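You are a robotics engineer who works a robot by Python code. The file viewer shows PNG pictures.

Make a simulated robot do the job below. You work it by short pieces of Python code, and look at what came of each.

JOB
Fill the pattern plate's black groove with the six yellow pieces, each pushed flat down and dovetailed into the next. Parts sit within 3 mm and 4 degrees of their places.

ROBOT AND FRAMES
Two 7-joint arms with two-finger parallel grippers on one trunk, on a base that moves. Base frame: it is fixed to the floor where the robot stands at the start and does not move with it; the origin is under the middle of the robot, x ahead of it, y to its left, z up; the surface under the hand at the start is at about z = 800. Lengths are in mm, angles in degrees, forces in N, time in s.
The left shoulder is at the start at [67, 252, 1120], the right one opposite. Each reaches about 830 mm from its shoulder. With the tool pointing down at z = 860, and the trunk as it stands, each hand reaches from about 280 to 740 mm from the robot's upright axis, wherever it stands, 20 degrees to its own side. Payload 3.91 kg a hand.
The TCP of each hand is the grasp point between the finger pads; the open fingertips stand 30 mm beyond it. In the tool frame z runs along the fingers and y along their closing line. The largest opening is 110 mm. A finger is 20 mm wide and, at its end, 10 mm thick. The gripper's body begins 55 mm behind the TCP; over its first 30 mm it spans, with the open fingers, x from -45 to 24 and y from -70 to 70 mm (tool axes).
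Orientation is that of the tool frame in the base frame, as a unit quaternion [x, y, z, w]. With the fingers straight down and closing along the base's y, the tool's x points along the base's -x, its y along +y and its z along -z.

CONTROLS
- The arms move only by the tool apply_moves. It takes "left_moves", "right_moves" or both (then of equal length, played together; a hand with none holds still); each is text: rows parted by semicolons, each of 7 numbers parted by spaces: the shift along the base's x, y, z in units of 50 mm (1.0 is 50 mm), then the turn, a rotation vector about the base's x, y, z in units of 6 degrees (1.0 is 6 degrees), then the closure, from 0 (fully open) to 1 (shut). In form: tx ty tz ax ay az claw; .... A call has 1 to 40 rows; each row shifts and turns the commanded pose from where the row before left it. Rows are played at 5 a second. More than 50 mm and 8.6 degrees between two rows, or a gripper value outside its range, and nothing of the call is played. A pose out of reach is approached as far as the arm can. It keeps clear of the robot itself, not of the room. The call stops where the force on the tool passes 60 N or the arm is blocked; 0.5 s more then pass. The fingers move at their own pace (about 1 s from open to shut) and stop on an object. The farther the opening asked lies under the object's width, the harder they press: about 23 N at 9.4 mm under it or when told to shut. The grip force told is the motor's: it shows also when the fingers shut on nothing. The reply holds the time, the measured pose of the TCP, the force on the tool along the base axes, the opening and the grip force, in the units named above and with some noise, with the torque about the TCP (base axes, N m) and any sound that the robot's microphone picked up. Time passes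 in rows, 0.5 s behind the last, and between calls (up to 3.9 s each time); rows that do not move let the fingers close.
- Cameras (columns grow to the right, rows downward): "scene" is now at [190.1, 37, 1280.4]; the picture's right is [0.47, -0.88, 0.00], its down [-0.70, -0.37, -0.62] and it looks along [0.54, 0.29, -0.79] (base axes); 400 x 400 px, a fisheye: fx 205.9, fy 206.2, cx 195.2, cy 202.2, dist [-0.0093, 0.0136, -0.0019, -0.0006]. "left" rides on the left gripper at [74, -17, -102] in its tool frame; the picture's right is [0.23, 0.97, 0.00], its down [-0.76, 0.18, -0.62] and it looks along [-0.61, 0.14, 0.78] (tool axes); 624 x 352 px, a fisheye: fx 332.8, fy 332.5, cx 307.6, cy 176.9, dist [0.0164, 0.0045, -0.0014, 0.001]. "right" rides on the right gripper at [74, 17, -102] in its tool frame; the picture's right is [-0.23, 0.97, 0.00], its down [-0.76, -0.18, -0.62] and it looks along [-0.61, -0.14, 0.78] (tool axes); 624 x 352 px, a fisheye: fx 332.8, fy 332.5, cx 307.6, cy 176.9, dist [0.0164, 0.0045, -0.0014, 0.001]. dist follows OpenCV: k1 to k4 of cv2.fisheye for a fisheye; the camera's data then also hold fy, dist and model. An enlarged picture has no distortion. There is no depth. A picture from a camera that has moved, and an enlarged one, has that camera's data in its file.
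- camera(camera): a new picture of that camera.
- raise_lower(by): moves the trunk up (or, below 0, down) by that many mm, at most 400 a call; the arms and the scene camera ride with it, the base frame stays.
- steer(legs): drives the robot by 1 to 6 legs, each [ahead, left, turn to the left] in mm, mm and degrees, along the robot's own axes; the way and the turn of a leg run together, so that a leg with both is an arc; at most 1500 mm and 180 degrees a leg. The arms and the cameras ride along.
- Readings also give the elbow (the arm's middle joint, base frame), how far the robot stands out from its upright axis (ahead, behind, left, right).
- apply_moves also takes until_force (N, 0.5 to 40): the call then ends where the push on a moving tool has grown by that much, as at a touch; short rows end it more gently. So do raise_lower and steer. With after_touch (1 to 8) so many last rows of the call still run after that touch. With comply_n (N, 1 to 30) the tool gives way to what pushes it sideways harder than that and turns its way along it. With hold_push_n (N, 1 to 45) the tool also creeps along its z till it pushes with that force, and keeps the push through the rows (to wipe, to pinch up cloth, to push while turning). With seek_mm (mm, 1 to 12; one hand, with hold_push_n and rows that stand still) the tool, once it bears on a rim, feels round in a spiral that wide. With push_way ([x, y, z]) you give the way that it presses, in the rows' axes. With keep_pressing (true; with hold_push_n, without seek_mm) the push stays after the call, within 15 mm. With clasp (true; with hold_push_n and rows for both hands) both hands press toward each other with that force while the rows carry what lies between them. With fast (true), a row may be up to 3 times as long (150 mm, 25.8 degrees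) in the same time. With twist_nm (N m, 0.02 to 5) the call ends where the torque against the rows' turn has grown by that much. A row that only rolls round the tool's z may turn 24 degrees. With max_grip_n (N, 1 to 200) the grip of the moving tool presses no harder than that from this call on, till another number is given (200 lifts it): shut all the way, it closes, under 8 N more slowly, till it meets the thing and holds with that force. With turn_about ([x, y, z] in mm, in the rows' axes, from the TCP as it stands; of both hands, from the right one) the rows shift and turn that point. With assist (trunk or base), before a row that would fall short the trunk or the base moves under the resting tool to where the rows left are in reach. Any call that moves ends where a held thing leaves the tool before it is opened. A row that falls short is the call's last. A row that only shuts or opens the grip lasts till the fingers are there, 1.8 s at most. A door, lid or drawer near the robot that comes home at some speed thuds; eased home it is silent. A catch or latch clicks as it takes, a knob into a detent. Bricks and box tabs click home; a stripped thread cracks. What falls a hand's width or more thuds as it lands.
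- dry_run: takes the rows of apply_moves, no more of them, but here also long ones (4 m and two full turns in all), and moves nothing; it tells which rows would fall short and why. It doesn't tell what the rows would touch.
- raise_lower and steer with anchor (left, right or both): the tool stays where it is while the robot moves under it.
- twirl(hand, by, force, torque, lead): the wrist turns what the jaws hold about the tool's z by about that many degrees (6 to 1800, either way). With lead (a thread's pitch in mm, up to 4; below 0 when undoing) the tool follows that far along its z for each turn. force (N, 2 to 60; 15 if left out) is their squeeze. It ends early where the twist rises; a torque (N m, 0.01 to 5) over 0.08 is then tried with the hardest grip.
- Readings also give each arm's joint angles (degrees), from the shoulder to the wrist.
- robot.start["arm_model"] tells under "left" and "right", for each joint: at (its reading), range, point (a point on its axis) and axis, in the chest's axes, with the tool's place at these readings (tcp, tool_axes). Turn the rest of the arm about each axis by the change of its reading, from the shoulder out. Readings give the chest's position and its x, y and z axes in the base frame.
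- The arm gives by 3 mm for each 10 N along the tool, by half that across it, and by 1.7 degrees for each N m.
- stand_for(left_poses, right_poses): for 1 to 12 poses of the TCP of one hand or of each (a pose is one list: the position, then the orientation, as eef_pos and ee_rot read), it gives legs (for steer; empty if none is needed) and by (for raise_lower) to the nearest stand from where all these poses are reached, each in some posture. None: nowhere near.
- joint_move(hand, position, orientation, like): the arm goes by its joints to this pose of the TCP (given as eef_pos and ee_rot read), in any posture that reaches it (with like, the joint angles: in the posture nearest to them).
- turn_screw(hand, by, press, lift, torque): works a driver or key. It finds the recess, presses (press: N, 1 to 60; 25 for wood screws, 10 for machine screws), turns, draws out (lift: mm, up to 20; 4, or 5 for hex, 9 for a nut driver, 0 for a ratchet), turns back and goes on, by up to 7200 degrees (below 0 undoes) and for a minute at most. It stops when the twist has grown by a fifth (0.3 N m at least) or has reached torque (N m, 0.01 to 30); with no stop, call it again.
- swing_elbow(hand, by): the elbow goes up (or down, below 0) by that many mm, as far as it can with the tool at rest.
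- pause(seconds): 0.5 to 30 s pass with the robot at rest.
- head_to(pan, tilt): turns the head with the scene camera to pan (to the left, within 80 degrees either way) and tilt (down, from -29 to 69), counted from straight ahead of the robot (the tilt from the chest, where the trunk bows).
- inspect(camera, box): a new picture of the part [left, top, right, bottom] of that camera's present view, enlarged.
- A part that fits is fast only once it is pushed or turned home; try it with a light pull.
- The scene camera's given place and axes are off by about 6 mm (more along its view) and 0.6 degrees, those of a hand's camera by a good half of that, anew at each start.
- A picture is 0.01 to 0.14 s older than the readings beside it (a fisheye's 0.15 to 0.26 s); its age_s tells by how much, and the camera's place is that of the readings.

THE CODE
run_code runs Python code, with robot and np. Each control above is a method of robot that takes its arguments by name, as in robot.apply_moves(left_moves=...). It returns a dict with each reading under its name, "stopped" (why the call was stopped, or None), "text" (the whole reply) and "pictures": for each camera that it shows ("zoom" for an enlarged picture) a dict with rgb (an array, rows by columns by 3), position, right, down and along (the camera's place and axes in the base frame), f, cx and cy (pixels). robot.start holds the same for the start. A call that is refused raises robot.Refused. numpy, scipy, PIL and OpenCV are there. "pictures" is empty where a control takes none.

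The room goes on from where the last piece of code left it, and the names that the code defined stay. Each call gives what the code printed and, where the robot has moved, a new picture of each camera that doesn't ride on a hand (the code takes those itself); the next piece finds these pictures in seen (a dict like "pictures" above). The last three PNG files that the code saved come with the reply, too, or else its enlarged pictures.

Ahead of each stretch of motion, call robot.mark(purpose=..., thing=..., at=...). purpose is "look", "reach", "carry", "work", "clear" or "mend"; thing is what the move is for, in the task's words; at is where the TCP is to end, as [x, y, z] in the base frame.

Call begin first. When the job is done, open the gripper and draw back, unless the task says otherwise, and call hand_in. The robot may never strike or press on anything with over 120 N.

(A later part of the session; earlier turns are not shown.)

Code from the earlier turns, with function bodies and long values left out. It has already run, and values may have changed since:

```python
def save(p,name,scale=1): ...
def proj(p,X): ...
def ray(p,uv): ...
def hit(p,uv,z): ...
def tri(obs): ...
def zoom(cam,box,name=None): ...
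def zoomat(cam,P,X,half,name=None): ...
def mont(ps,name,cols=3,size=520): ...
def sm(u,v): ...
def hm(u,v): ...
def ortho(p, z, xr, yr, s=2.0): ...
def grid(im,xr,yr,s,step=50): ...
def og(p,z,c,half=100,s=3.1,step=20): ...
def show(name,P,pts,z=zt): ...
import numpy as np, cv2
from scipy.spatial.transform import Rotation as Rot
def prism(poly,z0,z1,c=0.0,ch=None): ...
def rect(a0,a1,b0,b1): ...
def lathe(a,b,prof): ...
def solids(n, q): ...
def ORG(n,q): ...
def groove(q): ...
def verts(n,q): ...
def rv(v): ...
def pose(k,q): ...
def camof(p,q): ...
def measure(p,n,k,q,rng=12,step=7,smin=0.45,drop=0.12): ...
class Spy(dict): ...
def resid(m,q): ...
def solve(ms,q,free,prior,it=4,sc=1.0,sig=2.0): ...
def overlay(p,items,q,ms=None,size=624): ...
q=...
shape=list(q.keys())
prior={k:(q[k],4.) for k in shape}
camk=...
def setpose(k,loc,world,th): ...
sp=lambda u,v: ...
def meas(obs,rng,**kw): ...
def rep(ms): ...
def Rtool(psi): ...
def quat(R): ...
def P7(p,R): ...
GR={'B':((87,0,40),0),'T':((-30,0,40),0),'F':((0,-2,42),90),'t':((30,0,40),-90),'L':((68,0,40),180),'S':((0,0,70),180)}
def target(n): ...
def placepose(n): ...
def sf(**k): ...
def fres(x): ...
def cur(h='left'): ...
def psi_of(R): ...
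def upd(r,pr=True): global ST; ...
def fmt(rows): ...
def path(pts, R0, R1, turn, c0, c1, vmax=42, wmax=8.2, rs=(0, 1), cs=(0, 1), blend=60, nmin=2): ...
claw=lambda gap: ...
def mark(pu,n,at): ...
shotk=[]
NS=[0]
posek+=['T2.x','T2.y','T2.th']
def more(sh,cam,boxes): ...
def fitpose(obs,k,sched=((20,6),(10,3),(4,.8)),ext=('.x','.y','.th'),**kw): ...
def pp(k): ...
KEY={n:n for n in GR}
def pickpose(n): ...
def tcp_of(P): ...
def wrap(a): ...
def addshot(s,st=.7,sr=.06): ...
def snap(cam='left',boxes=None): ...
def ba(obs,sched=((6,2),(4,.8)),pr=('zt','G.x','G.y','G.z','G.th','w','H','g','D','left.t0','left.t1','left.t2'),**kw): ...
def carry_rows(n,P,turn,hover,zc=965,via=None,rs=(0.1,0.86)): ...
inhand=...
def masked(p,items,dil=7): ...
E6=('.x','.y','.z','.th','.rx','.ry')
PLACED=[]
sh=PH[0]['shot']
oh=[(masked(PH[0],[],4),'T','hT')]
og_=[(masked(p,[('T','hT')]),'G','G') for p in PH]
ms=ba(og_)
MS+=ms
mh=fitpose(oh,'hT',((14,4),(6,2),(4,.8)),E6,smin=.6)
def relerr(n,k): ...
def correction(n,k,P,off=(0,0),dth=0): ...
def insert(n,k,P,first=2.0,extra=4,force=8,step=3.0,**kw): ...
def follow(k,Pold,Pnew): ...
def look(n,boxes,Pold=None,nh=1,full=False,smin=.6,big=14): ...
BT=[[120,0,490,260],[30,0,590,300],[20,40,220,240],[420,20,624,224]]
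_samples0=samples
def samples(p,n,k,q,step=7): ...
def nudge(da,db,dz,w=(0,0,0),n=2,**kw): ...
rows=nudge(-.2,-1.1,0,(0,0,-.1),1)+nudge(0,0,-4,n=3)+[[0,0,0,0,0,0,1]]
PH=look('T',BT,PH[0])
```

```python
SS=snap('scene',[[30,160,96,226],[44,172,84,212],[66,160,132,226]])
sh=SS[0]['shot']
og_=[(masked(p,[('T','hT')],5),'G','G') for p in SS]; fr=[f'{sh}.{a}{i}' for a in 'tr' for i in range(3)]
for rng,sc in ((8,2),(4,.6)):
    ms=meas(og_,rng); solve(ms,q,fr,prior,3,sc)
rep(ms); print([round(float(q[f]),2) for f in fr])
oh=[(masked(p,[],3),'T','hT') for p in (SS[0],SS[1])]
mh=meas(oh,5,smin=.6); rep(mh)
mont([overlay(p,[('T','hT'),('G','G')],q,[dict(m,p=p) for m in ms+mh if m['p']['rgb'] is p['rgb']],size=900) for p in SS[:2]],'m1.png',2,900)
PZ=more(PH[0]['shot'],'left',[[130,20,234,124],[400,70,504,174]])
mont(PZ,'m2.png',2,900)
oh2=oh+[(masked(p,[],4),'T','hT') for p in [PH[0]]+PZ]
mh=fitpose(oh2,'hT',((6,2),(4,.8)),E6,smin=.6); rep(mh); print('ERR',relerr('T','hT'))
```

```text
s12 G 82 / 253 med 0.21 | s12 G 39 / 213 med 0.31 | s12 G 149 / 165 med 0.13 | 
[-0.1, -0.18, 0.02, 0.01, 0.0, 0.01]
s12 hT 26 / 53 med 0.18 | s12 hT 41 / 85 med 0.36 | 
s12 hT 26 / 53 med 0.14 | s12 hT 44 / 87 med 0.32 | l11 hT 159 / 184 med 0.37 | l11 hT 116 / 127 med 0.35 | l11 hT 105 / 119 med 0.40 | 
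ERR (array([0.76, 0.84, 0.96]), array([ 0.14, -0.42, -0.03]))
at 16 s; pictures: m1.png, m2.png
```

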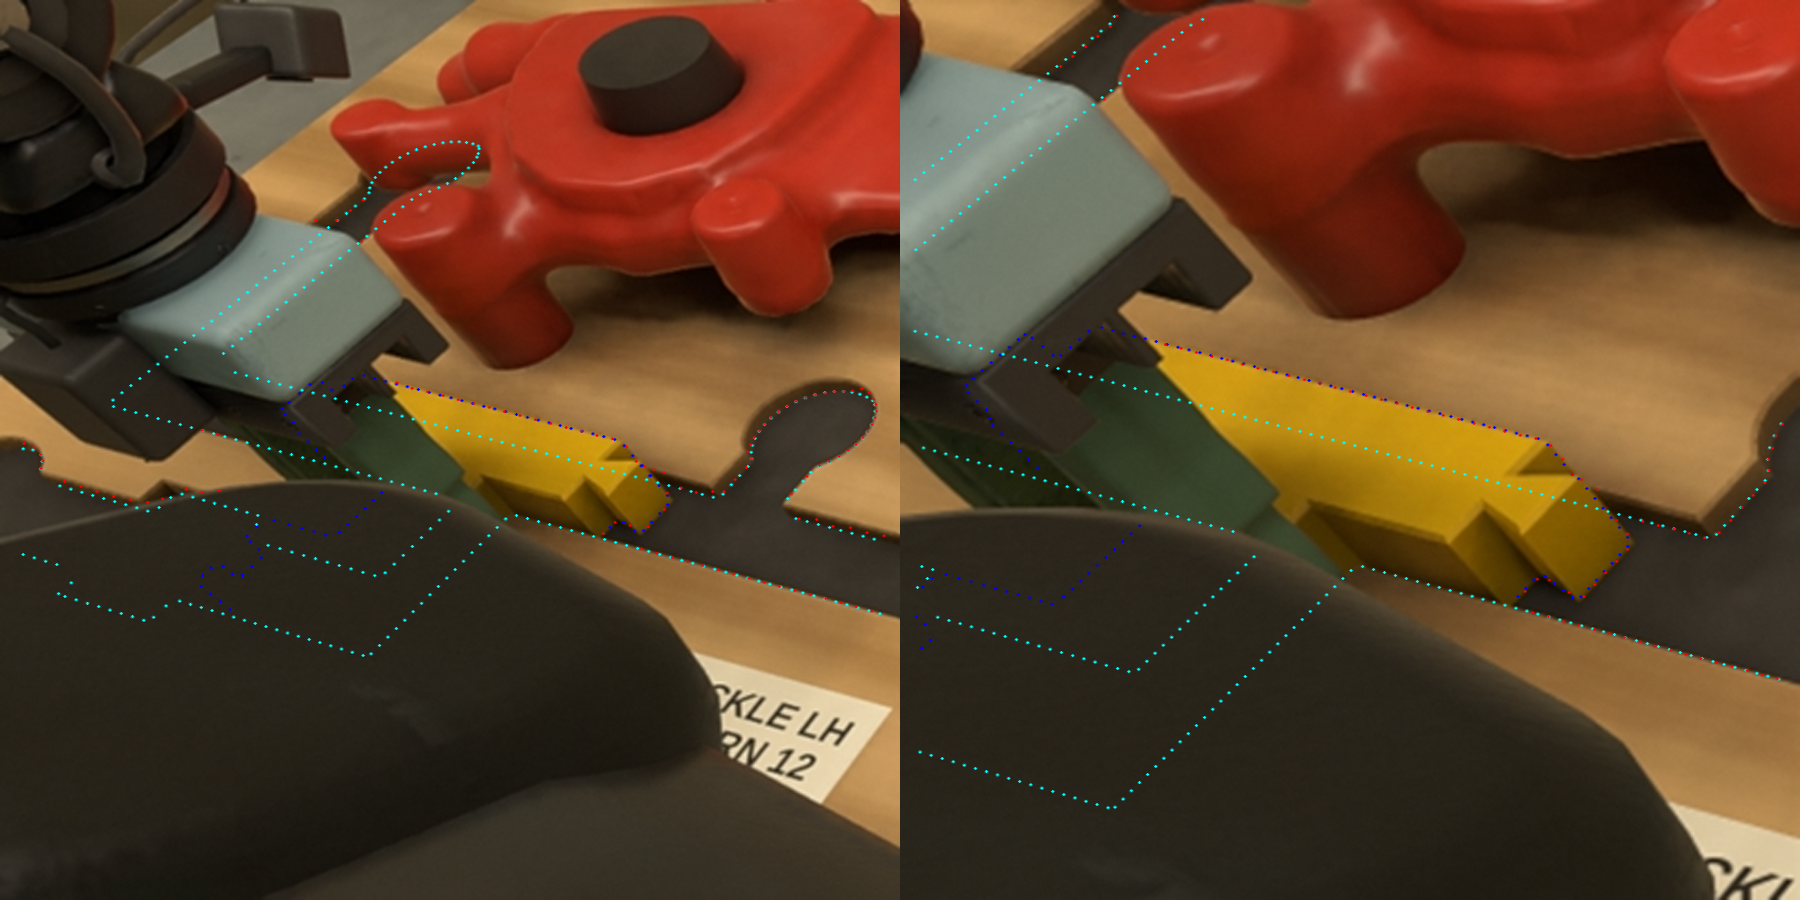

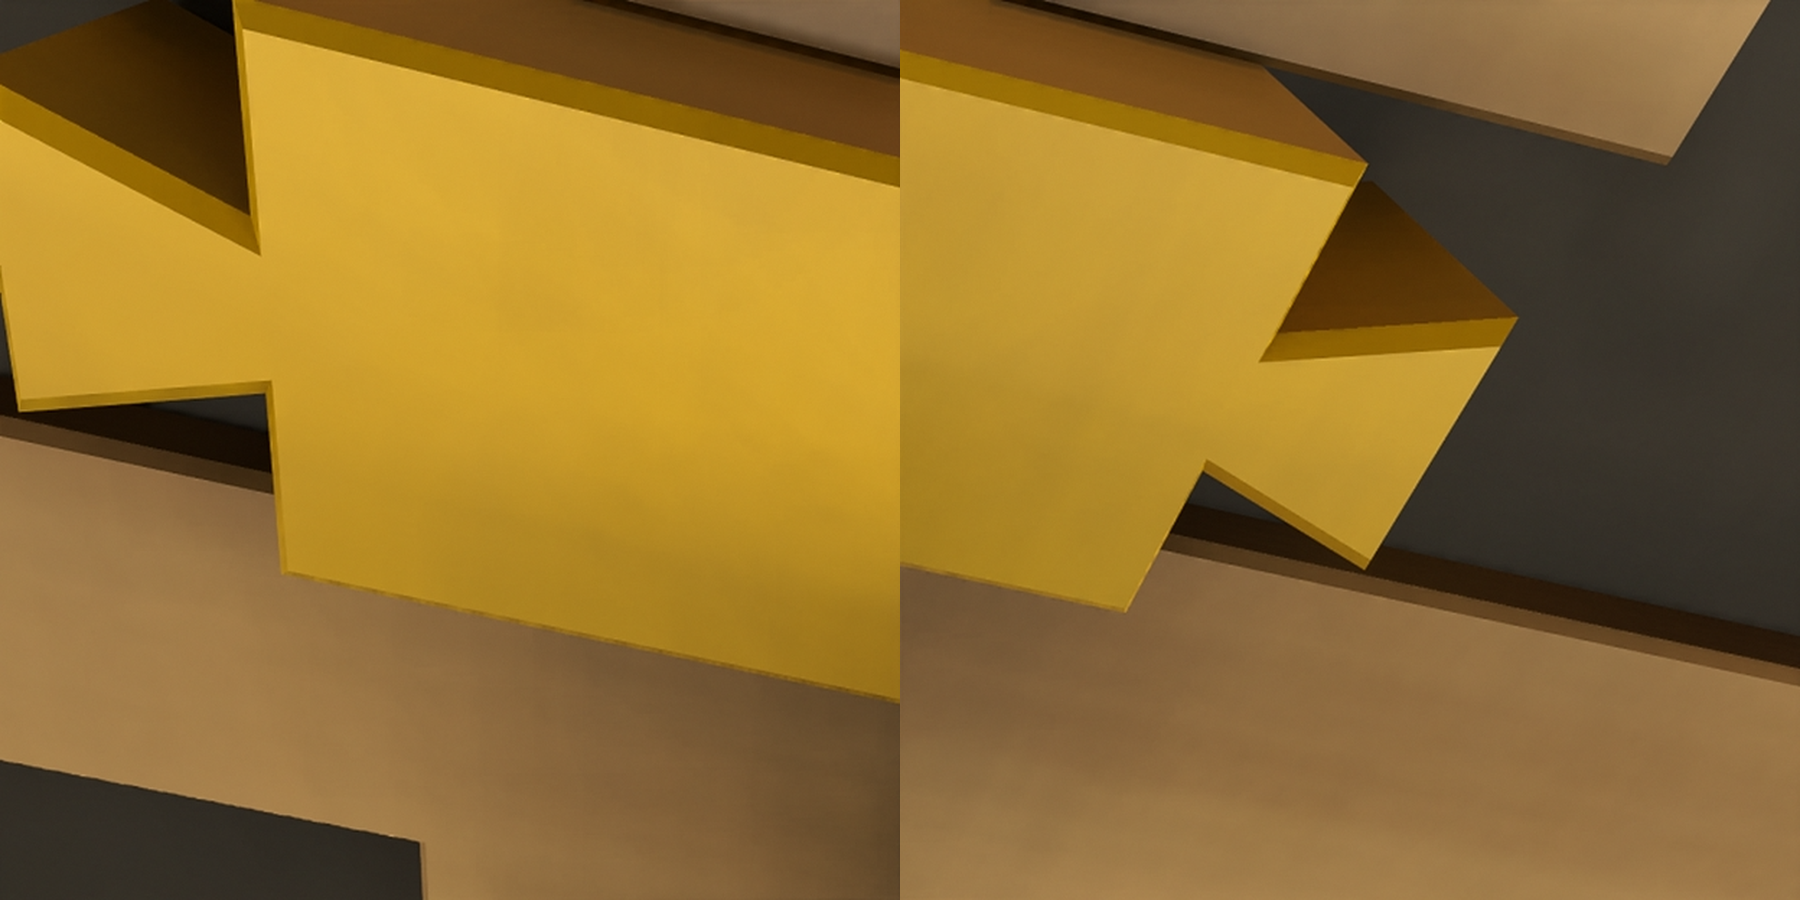

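```python
ZB=0.95
def target(n):
    R,t=pose('G',q); return R,R@np.array(list(ORG(n,q))+[ZB])+t
rows=nudge(0,0,3.6,n=1)+nudge(-.6,-.3,0,n=1)
upd(robot.apply_moves(left_moves=fmt(rows)))
PH=look('T',BT,PH[0])
```

```text
t 16.9 stop None pos [285.3 637.7 855.1] psi -168.98 tilt [0.78 0.31] F [0.0, 1.2, 0.5] M [0.04, 0.09, -0.03] gap 28.6 23.2 J [-25.5, 65.3, 56.1, 102.8, -104.3, 92.1, 3.1]
l13 G 85 / 275 med 0.08 | l13 G 190 / 302 med 0.23 | l13 G 233 / 303 med 0.14 | l13 G 253 / 275 med 0.28 | 
shot [1.63, -0.31, -0.15]
l13 hT 168 / 192 med 0.18 | 
ERR (array([ 0.7 , -0.31,  0.17]), array([-0.18,  0.28,  0.07]))
at 17 s; pictures: scene, m1.png
```

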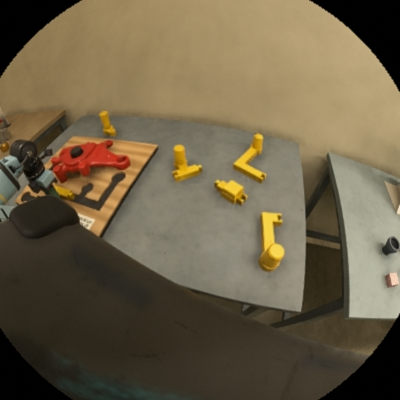

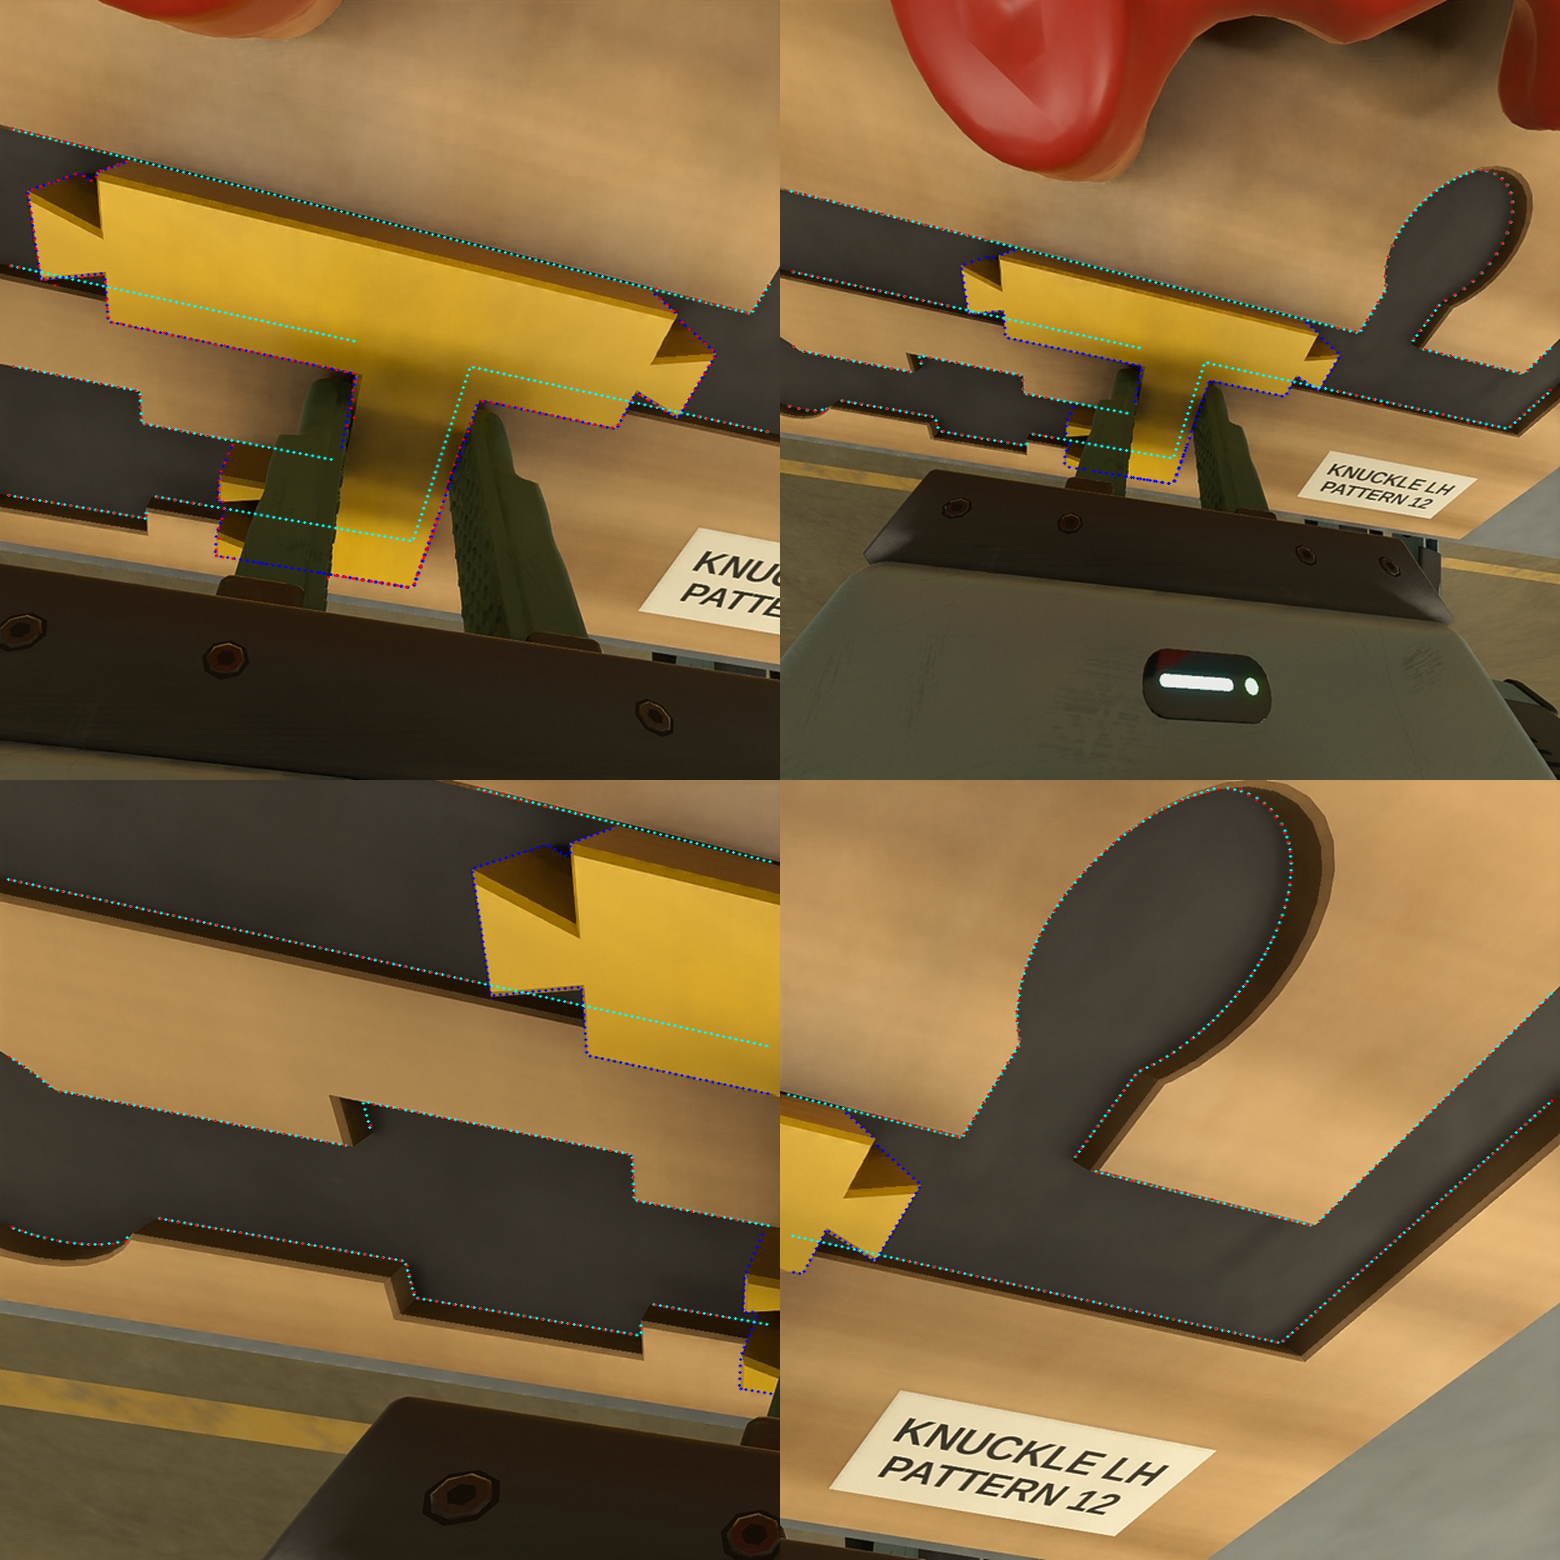

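```python
def setplaced(n):
    k='p'+n
    for e in ('.x','.y','.th'): q[k+e]=q['h'+n+e]
    q[k+'.z']=q['G.z']+ZB; PLACED.append((n,k))
def release_and_reach(nold,P,gap0,n,turn,gap1,hover,zc=960,rs=(.12,.85),via=None,run=True,cs=(.2,.7)):
    p,R=tcp_of(P); pg,Rg=pickpose(n); turn=turn+wrap(psi_of(Rg)-psi_of(R)-turn)
    rows=path([p,[p[0],p[1],zc]]+(via or [])+[[pg[0],pg[1],max(zc,pg[2]+hover+30)],pg+[0,0,hover]],R,Rg,turn,claw(gap0),claw(gap1),rs=rs,cs=cs)
    d=robot.dry_run(left_moves=fmt(rows))['text']; print(len(rows),d)
    if not d.startswith('every') or not run: return False
    mark('clear',nold,p); upd(robot.apply_moves(left_moves=fmt([[0,0,0,0,0,0,claw(gap0)]])))
    setplaced(nold)
    mark('reach',n,pg); upd(robot.apply_moves(left_moves=fmt(rows))); return True
def see_piece(n,boxes):
    PP=snap('left',boxes); k=KEY[n]; obs=[(masked(p,[],4),n,k) for p in PP]; old=pp(k); keep={e:q[k+e] for e in ('.x','.y','.th')}
    ms=fitpose(obs,k); rep(ms); new=pp(k); print('was',old,'now',new)
    if np.abs(new-old).max()<4:
        for e in keep: q[k+e]=keep[e]
        for _ in range(2): solve(MS+ms,q,posek+camk+shape+shotk,prior,2,6)
        ms=ba(obs); MS.extend(ms)
    p,R=tcp_of(PP[0]); pg,Rg=pickpose(n); print('to go',np.round(pg-p,1),round(wrap(psi_of(Rg)-psi_of(R)),2))
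    mont([overlay(p,[(n,k)],q,ms,size=700) for p,n,k in obs],'m1.png',2,700)
    return PP
GR['t']=((29.9,0,40),90)
if release_and_reach('T',PH[0],46,'t',-50,110,80,zc=975):
    PP=see_piece('t',[[190,40,440,270],[120,0,490,260]])
```

```text
16 every row is in reach
t 17.5 stop None pos [285.4 637.6 855.2] psi -168.98 tilt [0.78 0.31] F [-0.2, 0.5, 0.8] M [0.01, 0.01, 0.01] gap 45.5 0.0 J [-25.5, 65.3, 56.1, 102.8, -104.3, 92.1, 3.1]
t 21.1 stop None pos [616.  324.  915.8] psi 141.10 tilt [-0.11  0.04] F [0.1, -0.3, -0.1] M [0.01, 0.01, 0.0] gap 110.0 0.0 J [-47.3, 141.5, 61.6, 71.4, -72.6, 75.8, -10.9]
l14 t 171 / 171 med 0.66 | l14 t 143 / 144 med 0.54 | 
was [599.37 298.14  51.32] now [598.9  295.99  51.44]
l14 t 170 / 170 med 0.14 | l14 t 140 / 142 med 0.16 | 
zt 800.41(1.75), G.x 316.97(0.61), G.y 643.15(0.61), G.z 814.42(1.75), G.th 10.90(0.12), w 14.49(0.04), H 22.94(0.12), g 1.11(0.04), D 7.34(0.14), left.t0 -0.95(0.53), left.t1 -2.16(1.14), left.t2 -2.48(1.30), l14.t0 0.26(0.58), l14.t1 0.65(0.57), l14.t2 0.96(0.37), l14.r0 0.00(0.05), l14.r1 -0.00(0.05), l14.r2 -0.01(0.06)
to go [  0.7  -2.3 -79.1] -0.03
at 21 s; pictures: scene, m1.png
```

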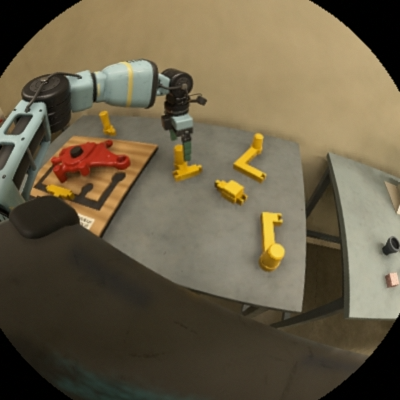

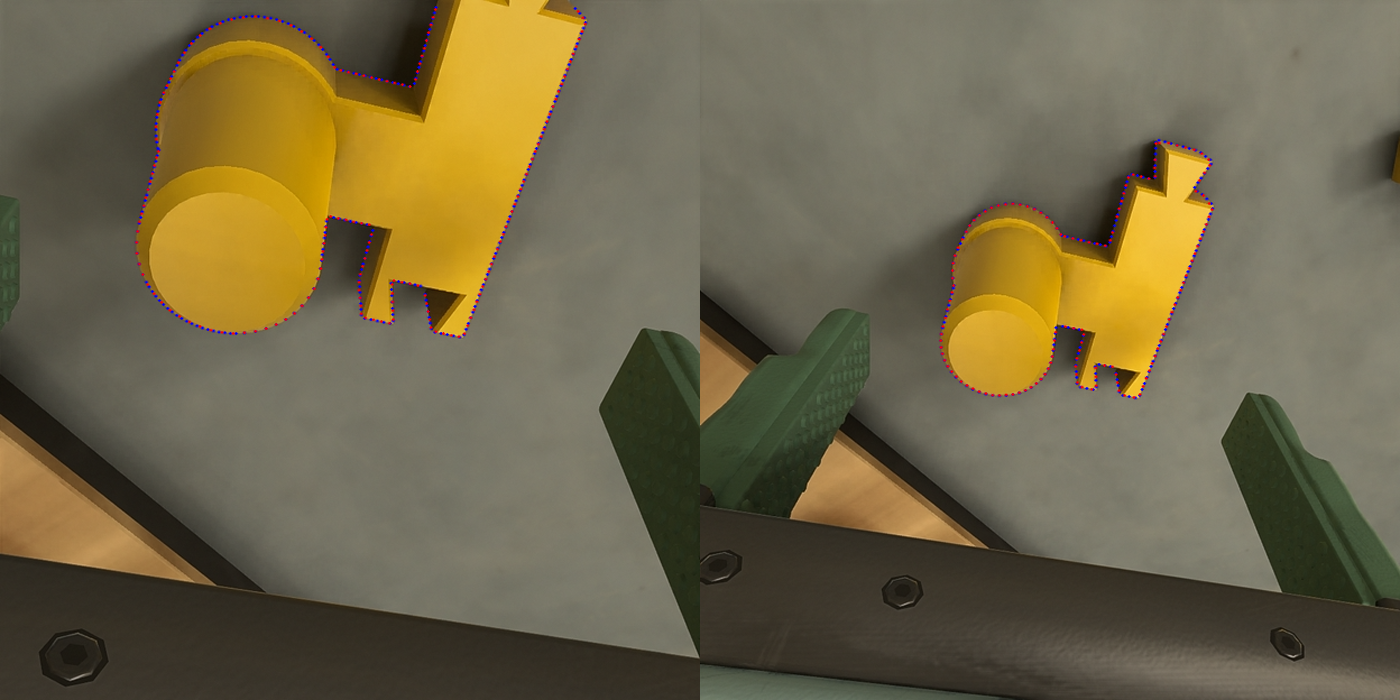

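```python
REL={}
def refresh():
    for n,(da,db,dth) in REL.items():
        Rt,tt=target(n); g=np.array(list(GR[n][0][:2])+[0.]); t=tt+Rt@(g+[da,db,0])-Rt@rv([0,0,dth])@g
        k='p'+n; q[k+'.x'],q[k+'.y'],q[k+'.z']=t; q[k+'.th']=q['G.th']+dth
def setplaced(n):
    e,w=relerr(n,'h'+n); REL[n]=(e[0],e[1],w[2]); PLACED.append((n,'p'+n)); refresh()
REL['T']=(.7,-.3,.07); refresh()
SS=snap('scene',[[30,160,96,226]])
ms=fitpose([(SS[0],'T','pT')],'pT',((6,2),(4,.8)),smin=.62); rep(ms); print(relerr('T','pT')); refresh()
def grasp(n,P,gap0,gap1,vmax=25):
    p,R=tcp_of(P); pg,Rg=pickpose(n)
    rows=path([p,pg+[0,0,(p[2]-pg[2])*.6],pg],R,Rg,0,claw(gap0),claw(gap1),vmax=vmax,rs=(0,.5),cs=(.6,1))+[[0,0,0,0,0,0,1.0]]
    mark('reach',n,pg); upd(robot.apply_moves(left_moves=fmt(rows)))
    PH=snap('left',[[120,0,490,260]]); print(tcp_of(PH[0])[0]-pg)
    mont([overlay(PH[0],[(n,KEY[n])],q,size=800)],'m1.png',1,800)
    return PH
PH=grasp('t',PP[0],110,104)
```

```text
s15 pT 36 / 53 med 0.14 | 
(array([ 1.34, -0.68,  0.  ]), array([0. , 0. , 0.1]))
t 23.7 stop None pos [618.7 320.7 837.2] psi 141.35 tilt [0.44 0.21] F [0.8, 0.2, -0.1] M [-0.05, -0.02, 0.03] gap 88.3 23.1 J [-55.8, 143.3, 60.8, 68.8, -75.9, 67.9, -10.5]
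[-0.08600978 -0.0811813  -1.34058709]
at 24 s; pictures: scene, m1.png
```

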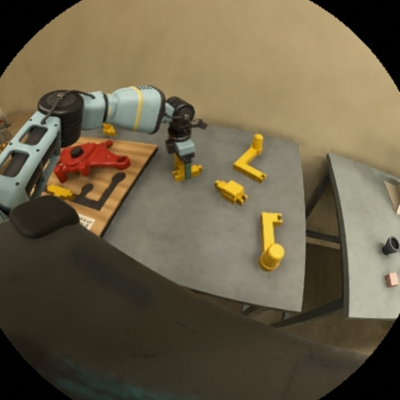

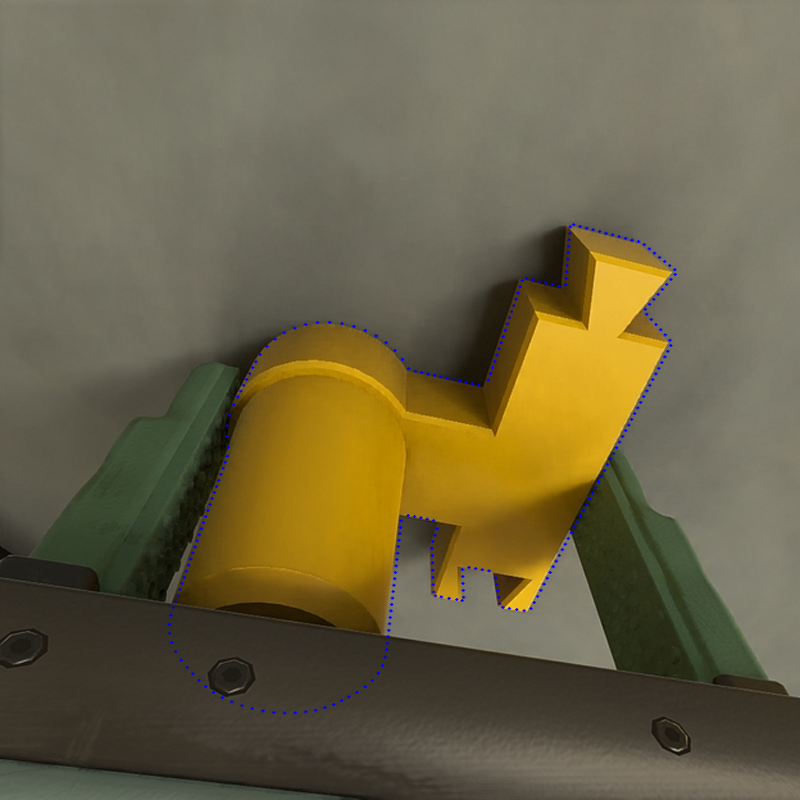

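```python
def carry(n,P,turn,hover=30,**kw):
    rows,pt=carry_rows(n,P,turn,hover,**kw)
    d=robot.dry_run(left_moves=fmt(rows))['text']; print(len(rows),d)
    if not d.startswith('every'): return False
    mark('carry',n,pt); upd(robot.apply_moves(left_moves=fmt(rows))); return True
Bt=[[120,0,490,260],[30,0,590,300],[300,0,600,160],[300,130,480,310]]
if carry('t',PH[0],-40,zc=950):
    PH=look('t',Bt)
```

```text
15 every row is in reach
t 27.1 stop None pos [366.4 558.7 882. ] psi 100.55 tilt [-0.25  0.06] F [-0.2, -1.3, -0.2] M [0.0, -0.05, -0.02] gap 88.3 22.8 J [-28.8, 82.5, 52.4, 106.4, -95.3, 86.7, -68.9]
l17 G 125 / 392 med 0.20 | l17 G 121 / 302 med 0.26 | l17 G 110 / 213 med 0.28 | 
shot [-0.12, -0.74, 1.8]
l17 ht 106 / 201 med 0.13 | 
ERR (array([ 1.17, -0.93, 33.55]), array([ 0.52,  0.55, -0.24]))
at 27 s; pictures: scene, m1.png
```

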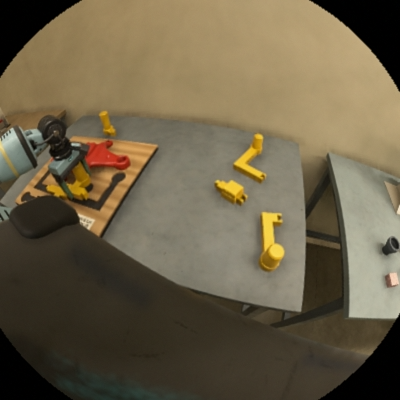

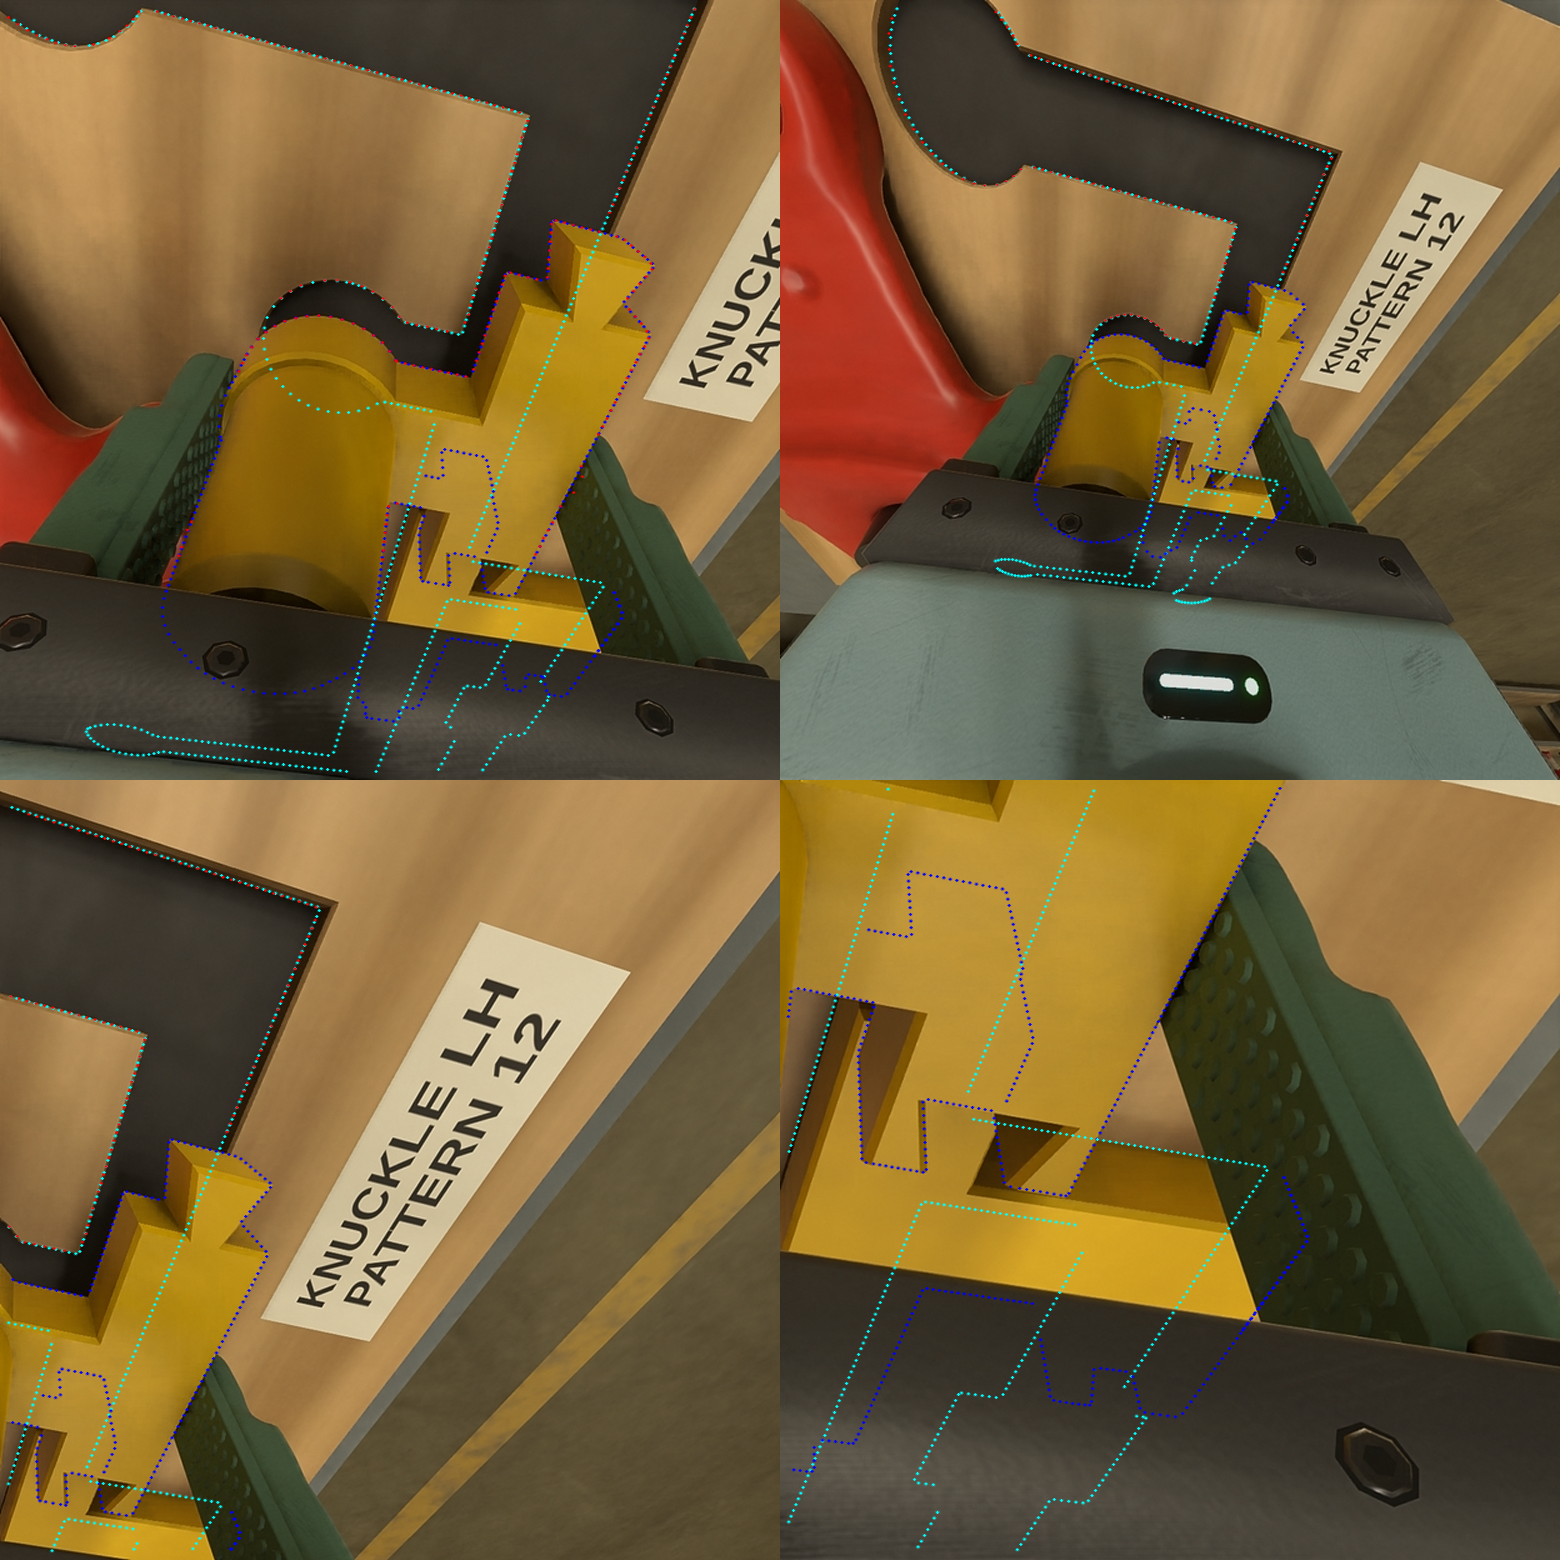

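```python
def approach(n,P,h,**kw):
    d,w,p=correction(n,'h'+n,P,**kw); dz=d[2]+h
    rows=[[d[0]/100,d[1]/100,dz/150]+list(w/12)+[1]]*2+[[0,0,dz/150,0,0,0,1]]
    mark('carry',n,p+d); upd(robot.apply_moves(left_moves=fmt(rows)))
approach('t',PH[0],26,off=(.5,-.3))
PH=look('t',Bt,PH[0])
```

```text
t 28.0 stop None pos [363.  558.8 875. ] psi 100.87 tilt [ 0.38 -0.61] F [-1.2, -1.3, 0.0] M [0.02, -0.02, -0.05] gap 88.3 23.3 J [-29.0, 81.7, 51.8, 106.6, -95.4, 85.5, -69.2]
l18 G 82 / 311 med 0.42 | l18 G 95 / 287 med 0.46 | l18 G 96 / 197 med 0.39 | 
shot [0.68, -1.0, 2.57]
l18 ht 110 / 201 med 0.16 | 
ERR (array([-0.07, -0.77, 24.89]), array([-0.45,  0.25, -0.15]))
at 28 s; pictures: scene, m1.png
```

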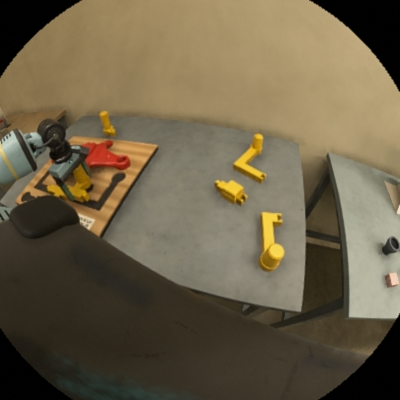

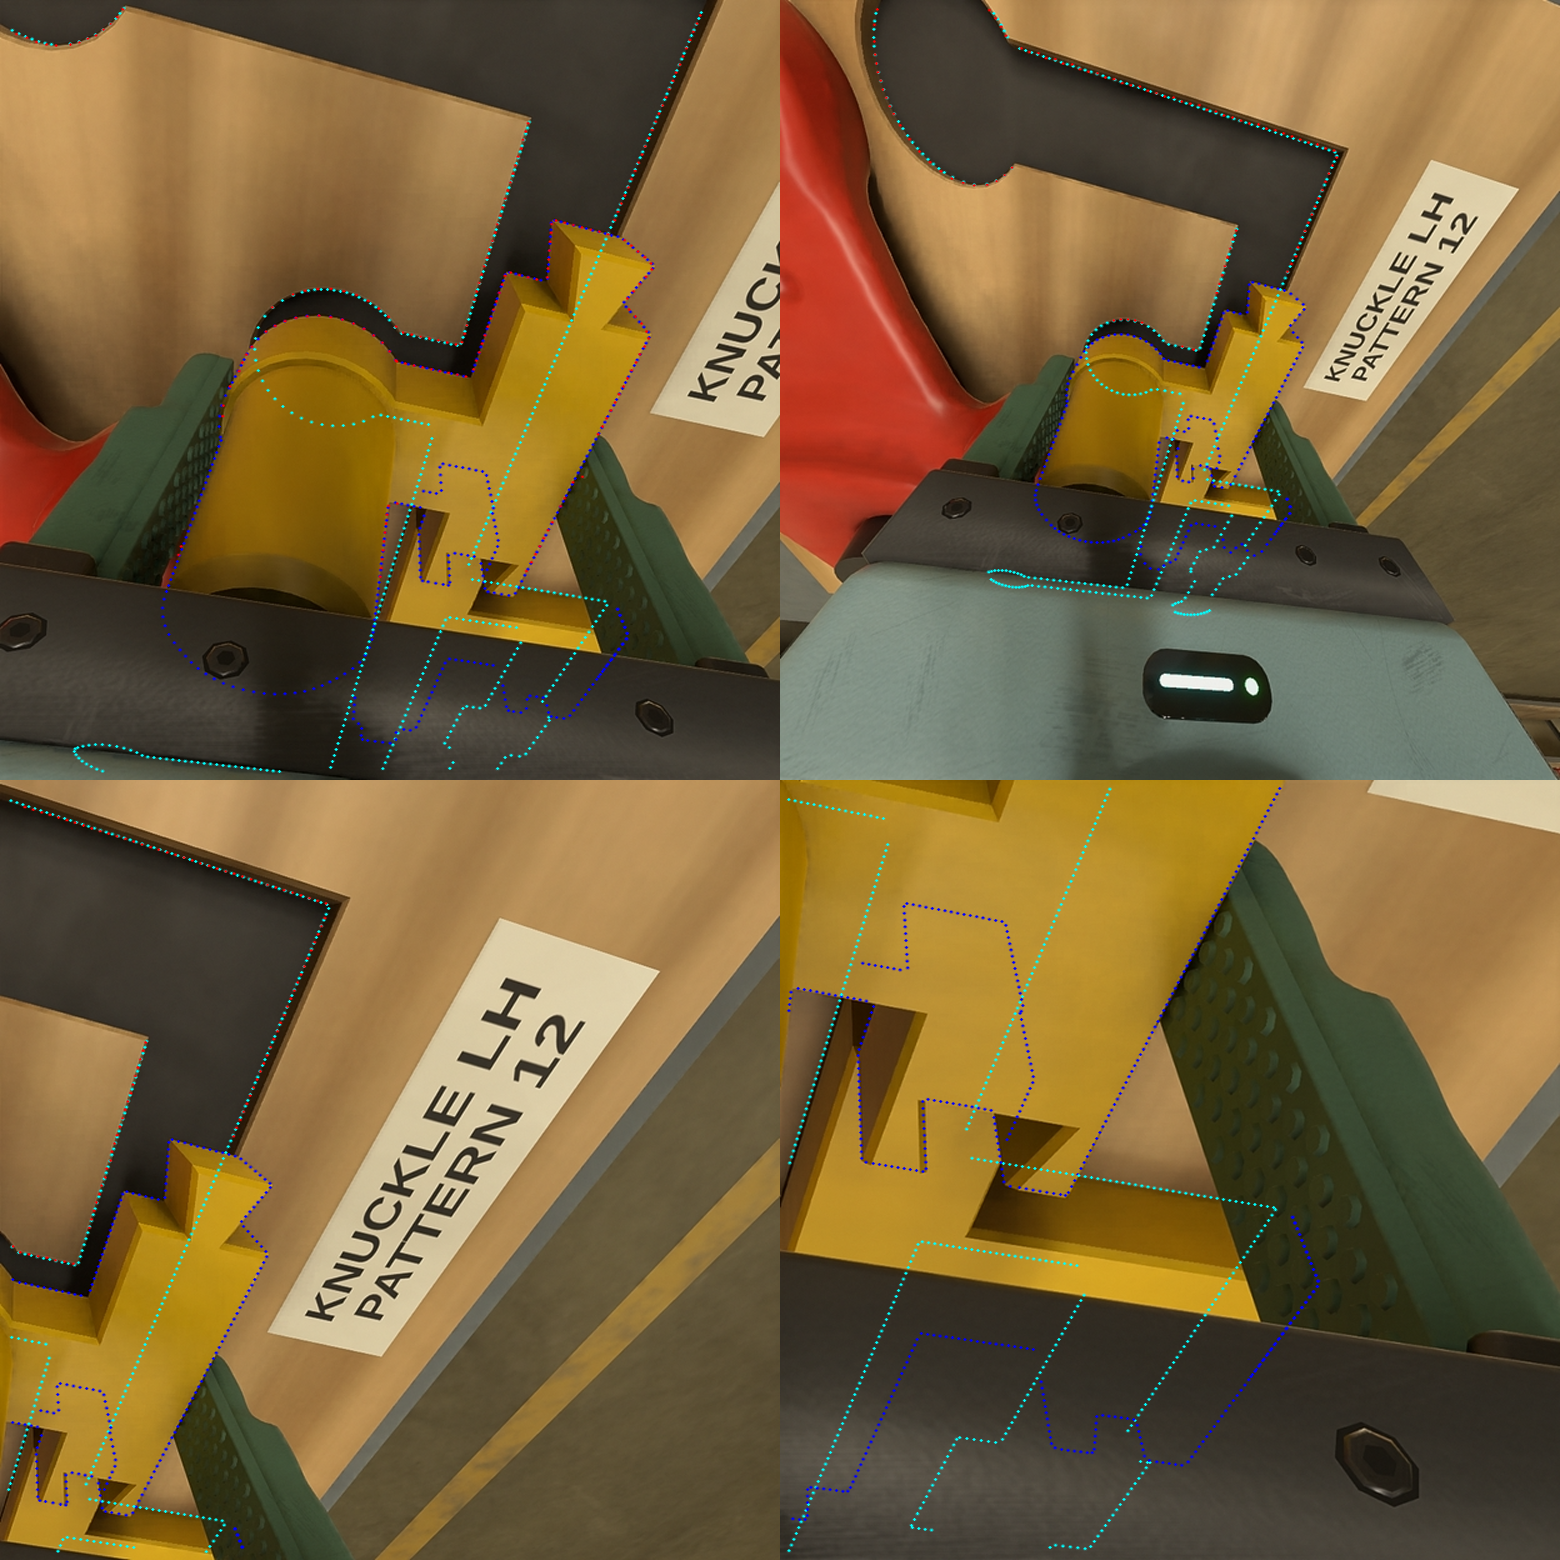

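```python
def snap(cam='left',boxes=None):
    NS[0]+=1; s=cam[0]+str(NS[0]); addshot(s,1.0,.15)
    out=more(s,cam,boxes)
    for p in out: p['tcp']=cur()
    return out
def correction(n,k,P,off=(0,0),dth=0,gain=.5):
    R,t=pose(k,q); Rt,tt=target(n); g=np.array(list(GR[n][0][:2])+[0.]); p,_=tcp_of(P)
    gt=tt+Rt@(g+[off[0],off[1],0.]); gc=t+R@g
    w=Rot.from_matrix(Rt@rv([0,0,dth])@R.T).as_rotvec(degrees=True)*[gain,gain,1]
    return rv(w)@(p-gc)+gt-p,w,p
insert('t','ht',PH[0],first=1.5,extra=5,force=8,step=3.5,off=(.4,-.3))
PH=look('t',Bt,PH[0])
```

```text
t 30.6 stop stopped in row 10 (left hand): the force on the tool changed by as much as was asked; the commanded pose now lies on the row's line, as far along as the tool got pos [364.7 557.6 856.7] psi 100.87 tilt [ 0.68 -0.26] F [-0.4, -0.6, 0.9] M [0.08, -0.04, -0.2] gap 88.3 23.3 J [-29.7, 82.1, 49.0, 106.2, -96.5, 81.8, -68.9]
wanted dz -24.9 got -18.3
l19 G 102 / 308 med 0.28 | l19 G 121 / 329 med 0.24 | l19 G 103 / 204 med 0.44 | 
shot [0.71, -0.28, -0.49]
l19 ht 86 / 162 med 0.17 | 
ERR (array([ 0.02, -1.14,  4.93]), array([-0.66, -0.12, -0.05]))
at 31 s; pictures: scene, m1.png
```

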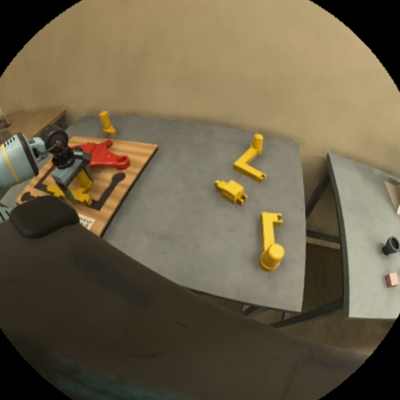

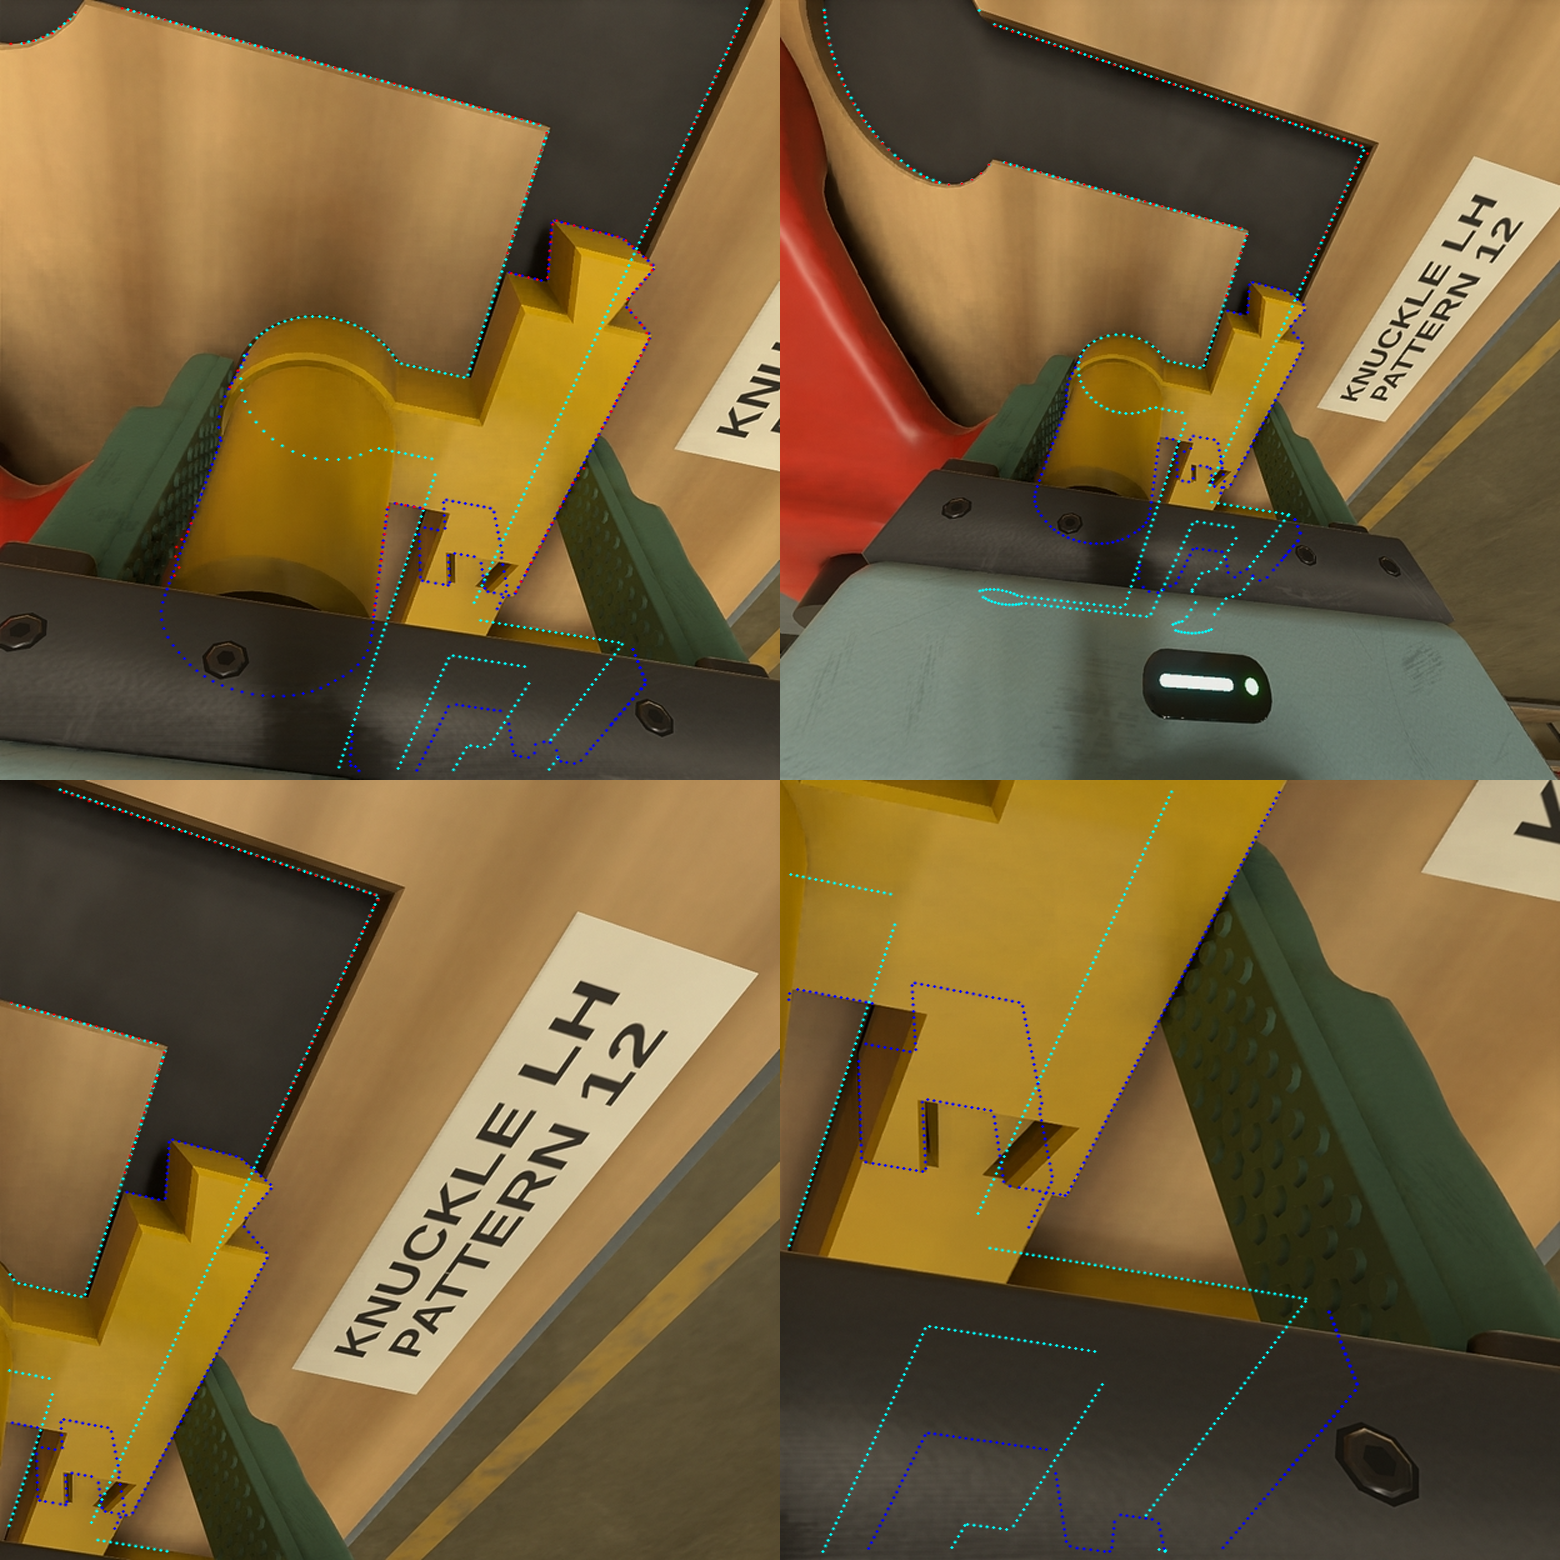

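```python
z0=cur()[0][2]
rows=nudge(.2,.9,0,(.4,0,-.1),1)+nudge(0,0,-10,n=5)
upd(robot.apply_moves(left_moves=fmt(rows),until_force=14)); print(cur()[0][2]-z0)
PH=look('t',Bt,PH[0])
```

```text
t 32.1 stop None pos [364.  558.9 852.5] psi 100.87 tilt [0.47 0.21] F [-4.1, -4.2, 10.5] M [0.03, 0.07, -0.22] gap 88.3 22.9 J [-30.0, 82.7, 48.1, 105.9, -96.9, 80.8, -68.6]
-4.2000000000000455
l20 G 102 / 312 med 0.28 | l20 G 125 / 335 med 0.27 | l20 G 104 / 200 med 0.37 | 
shot [-0.14, 0.43, -0.21]
l20 ht 85 / 160 med 0.21 | 
ERR (array([ 0.06, -0.97,  0.3 ]), array([-0.1 ,  0.01,  0.01]))
at 32 s; pictures: scene, m1.png
```

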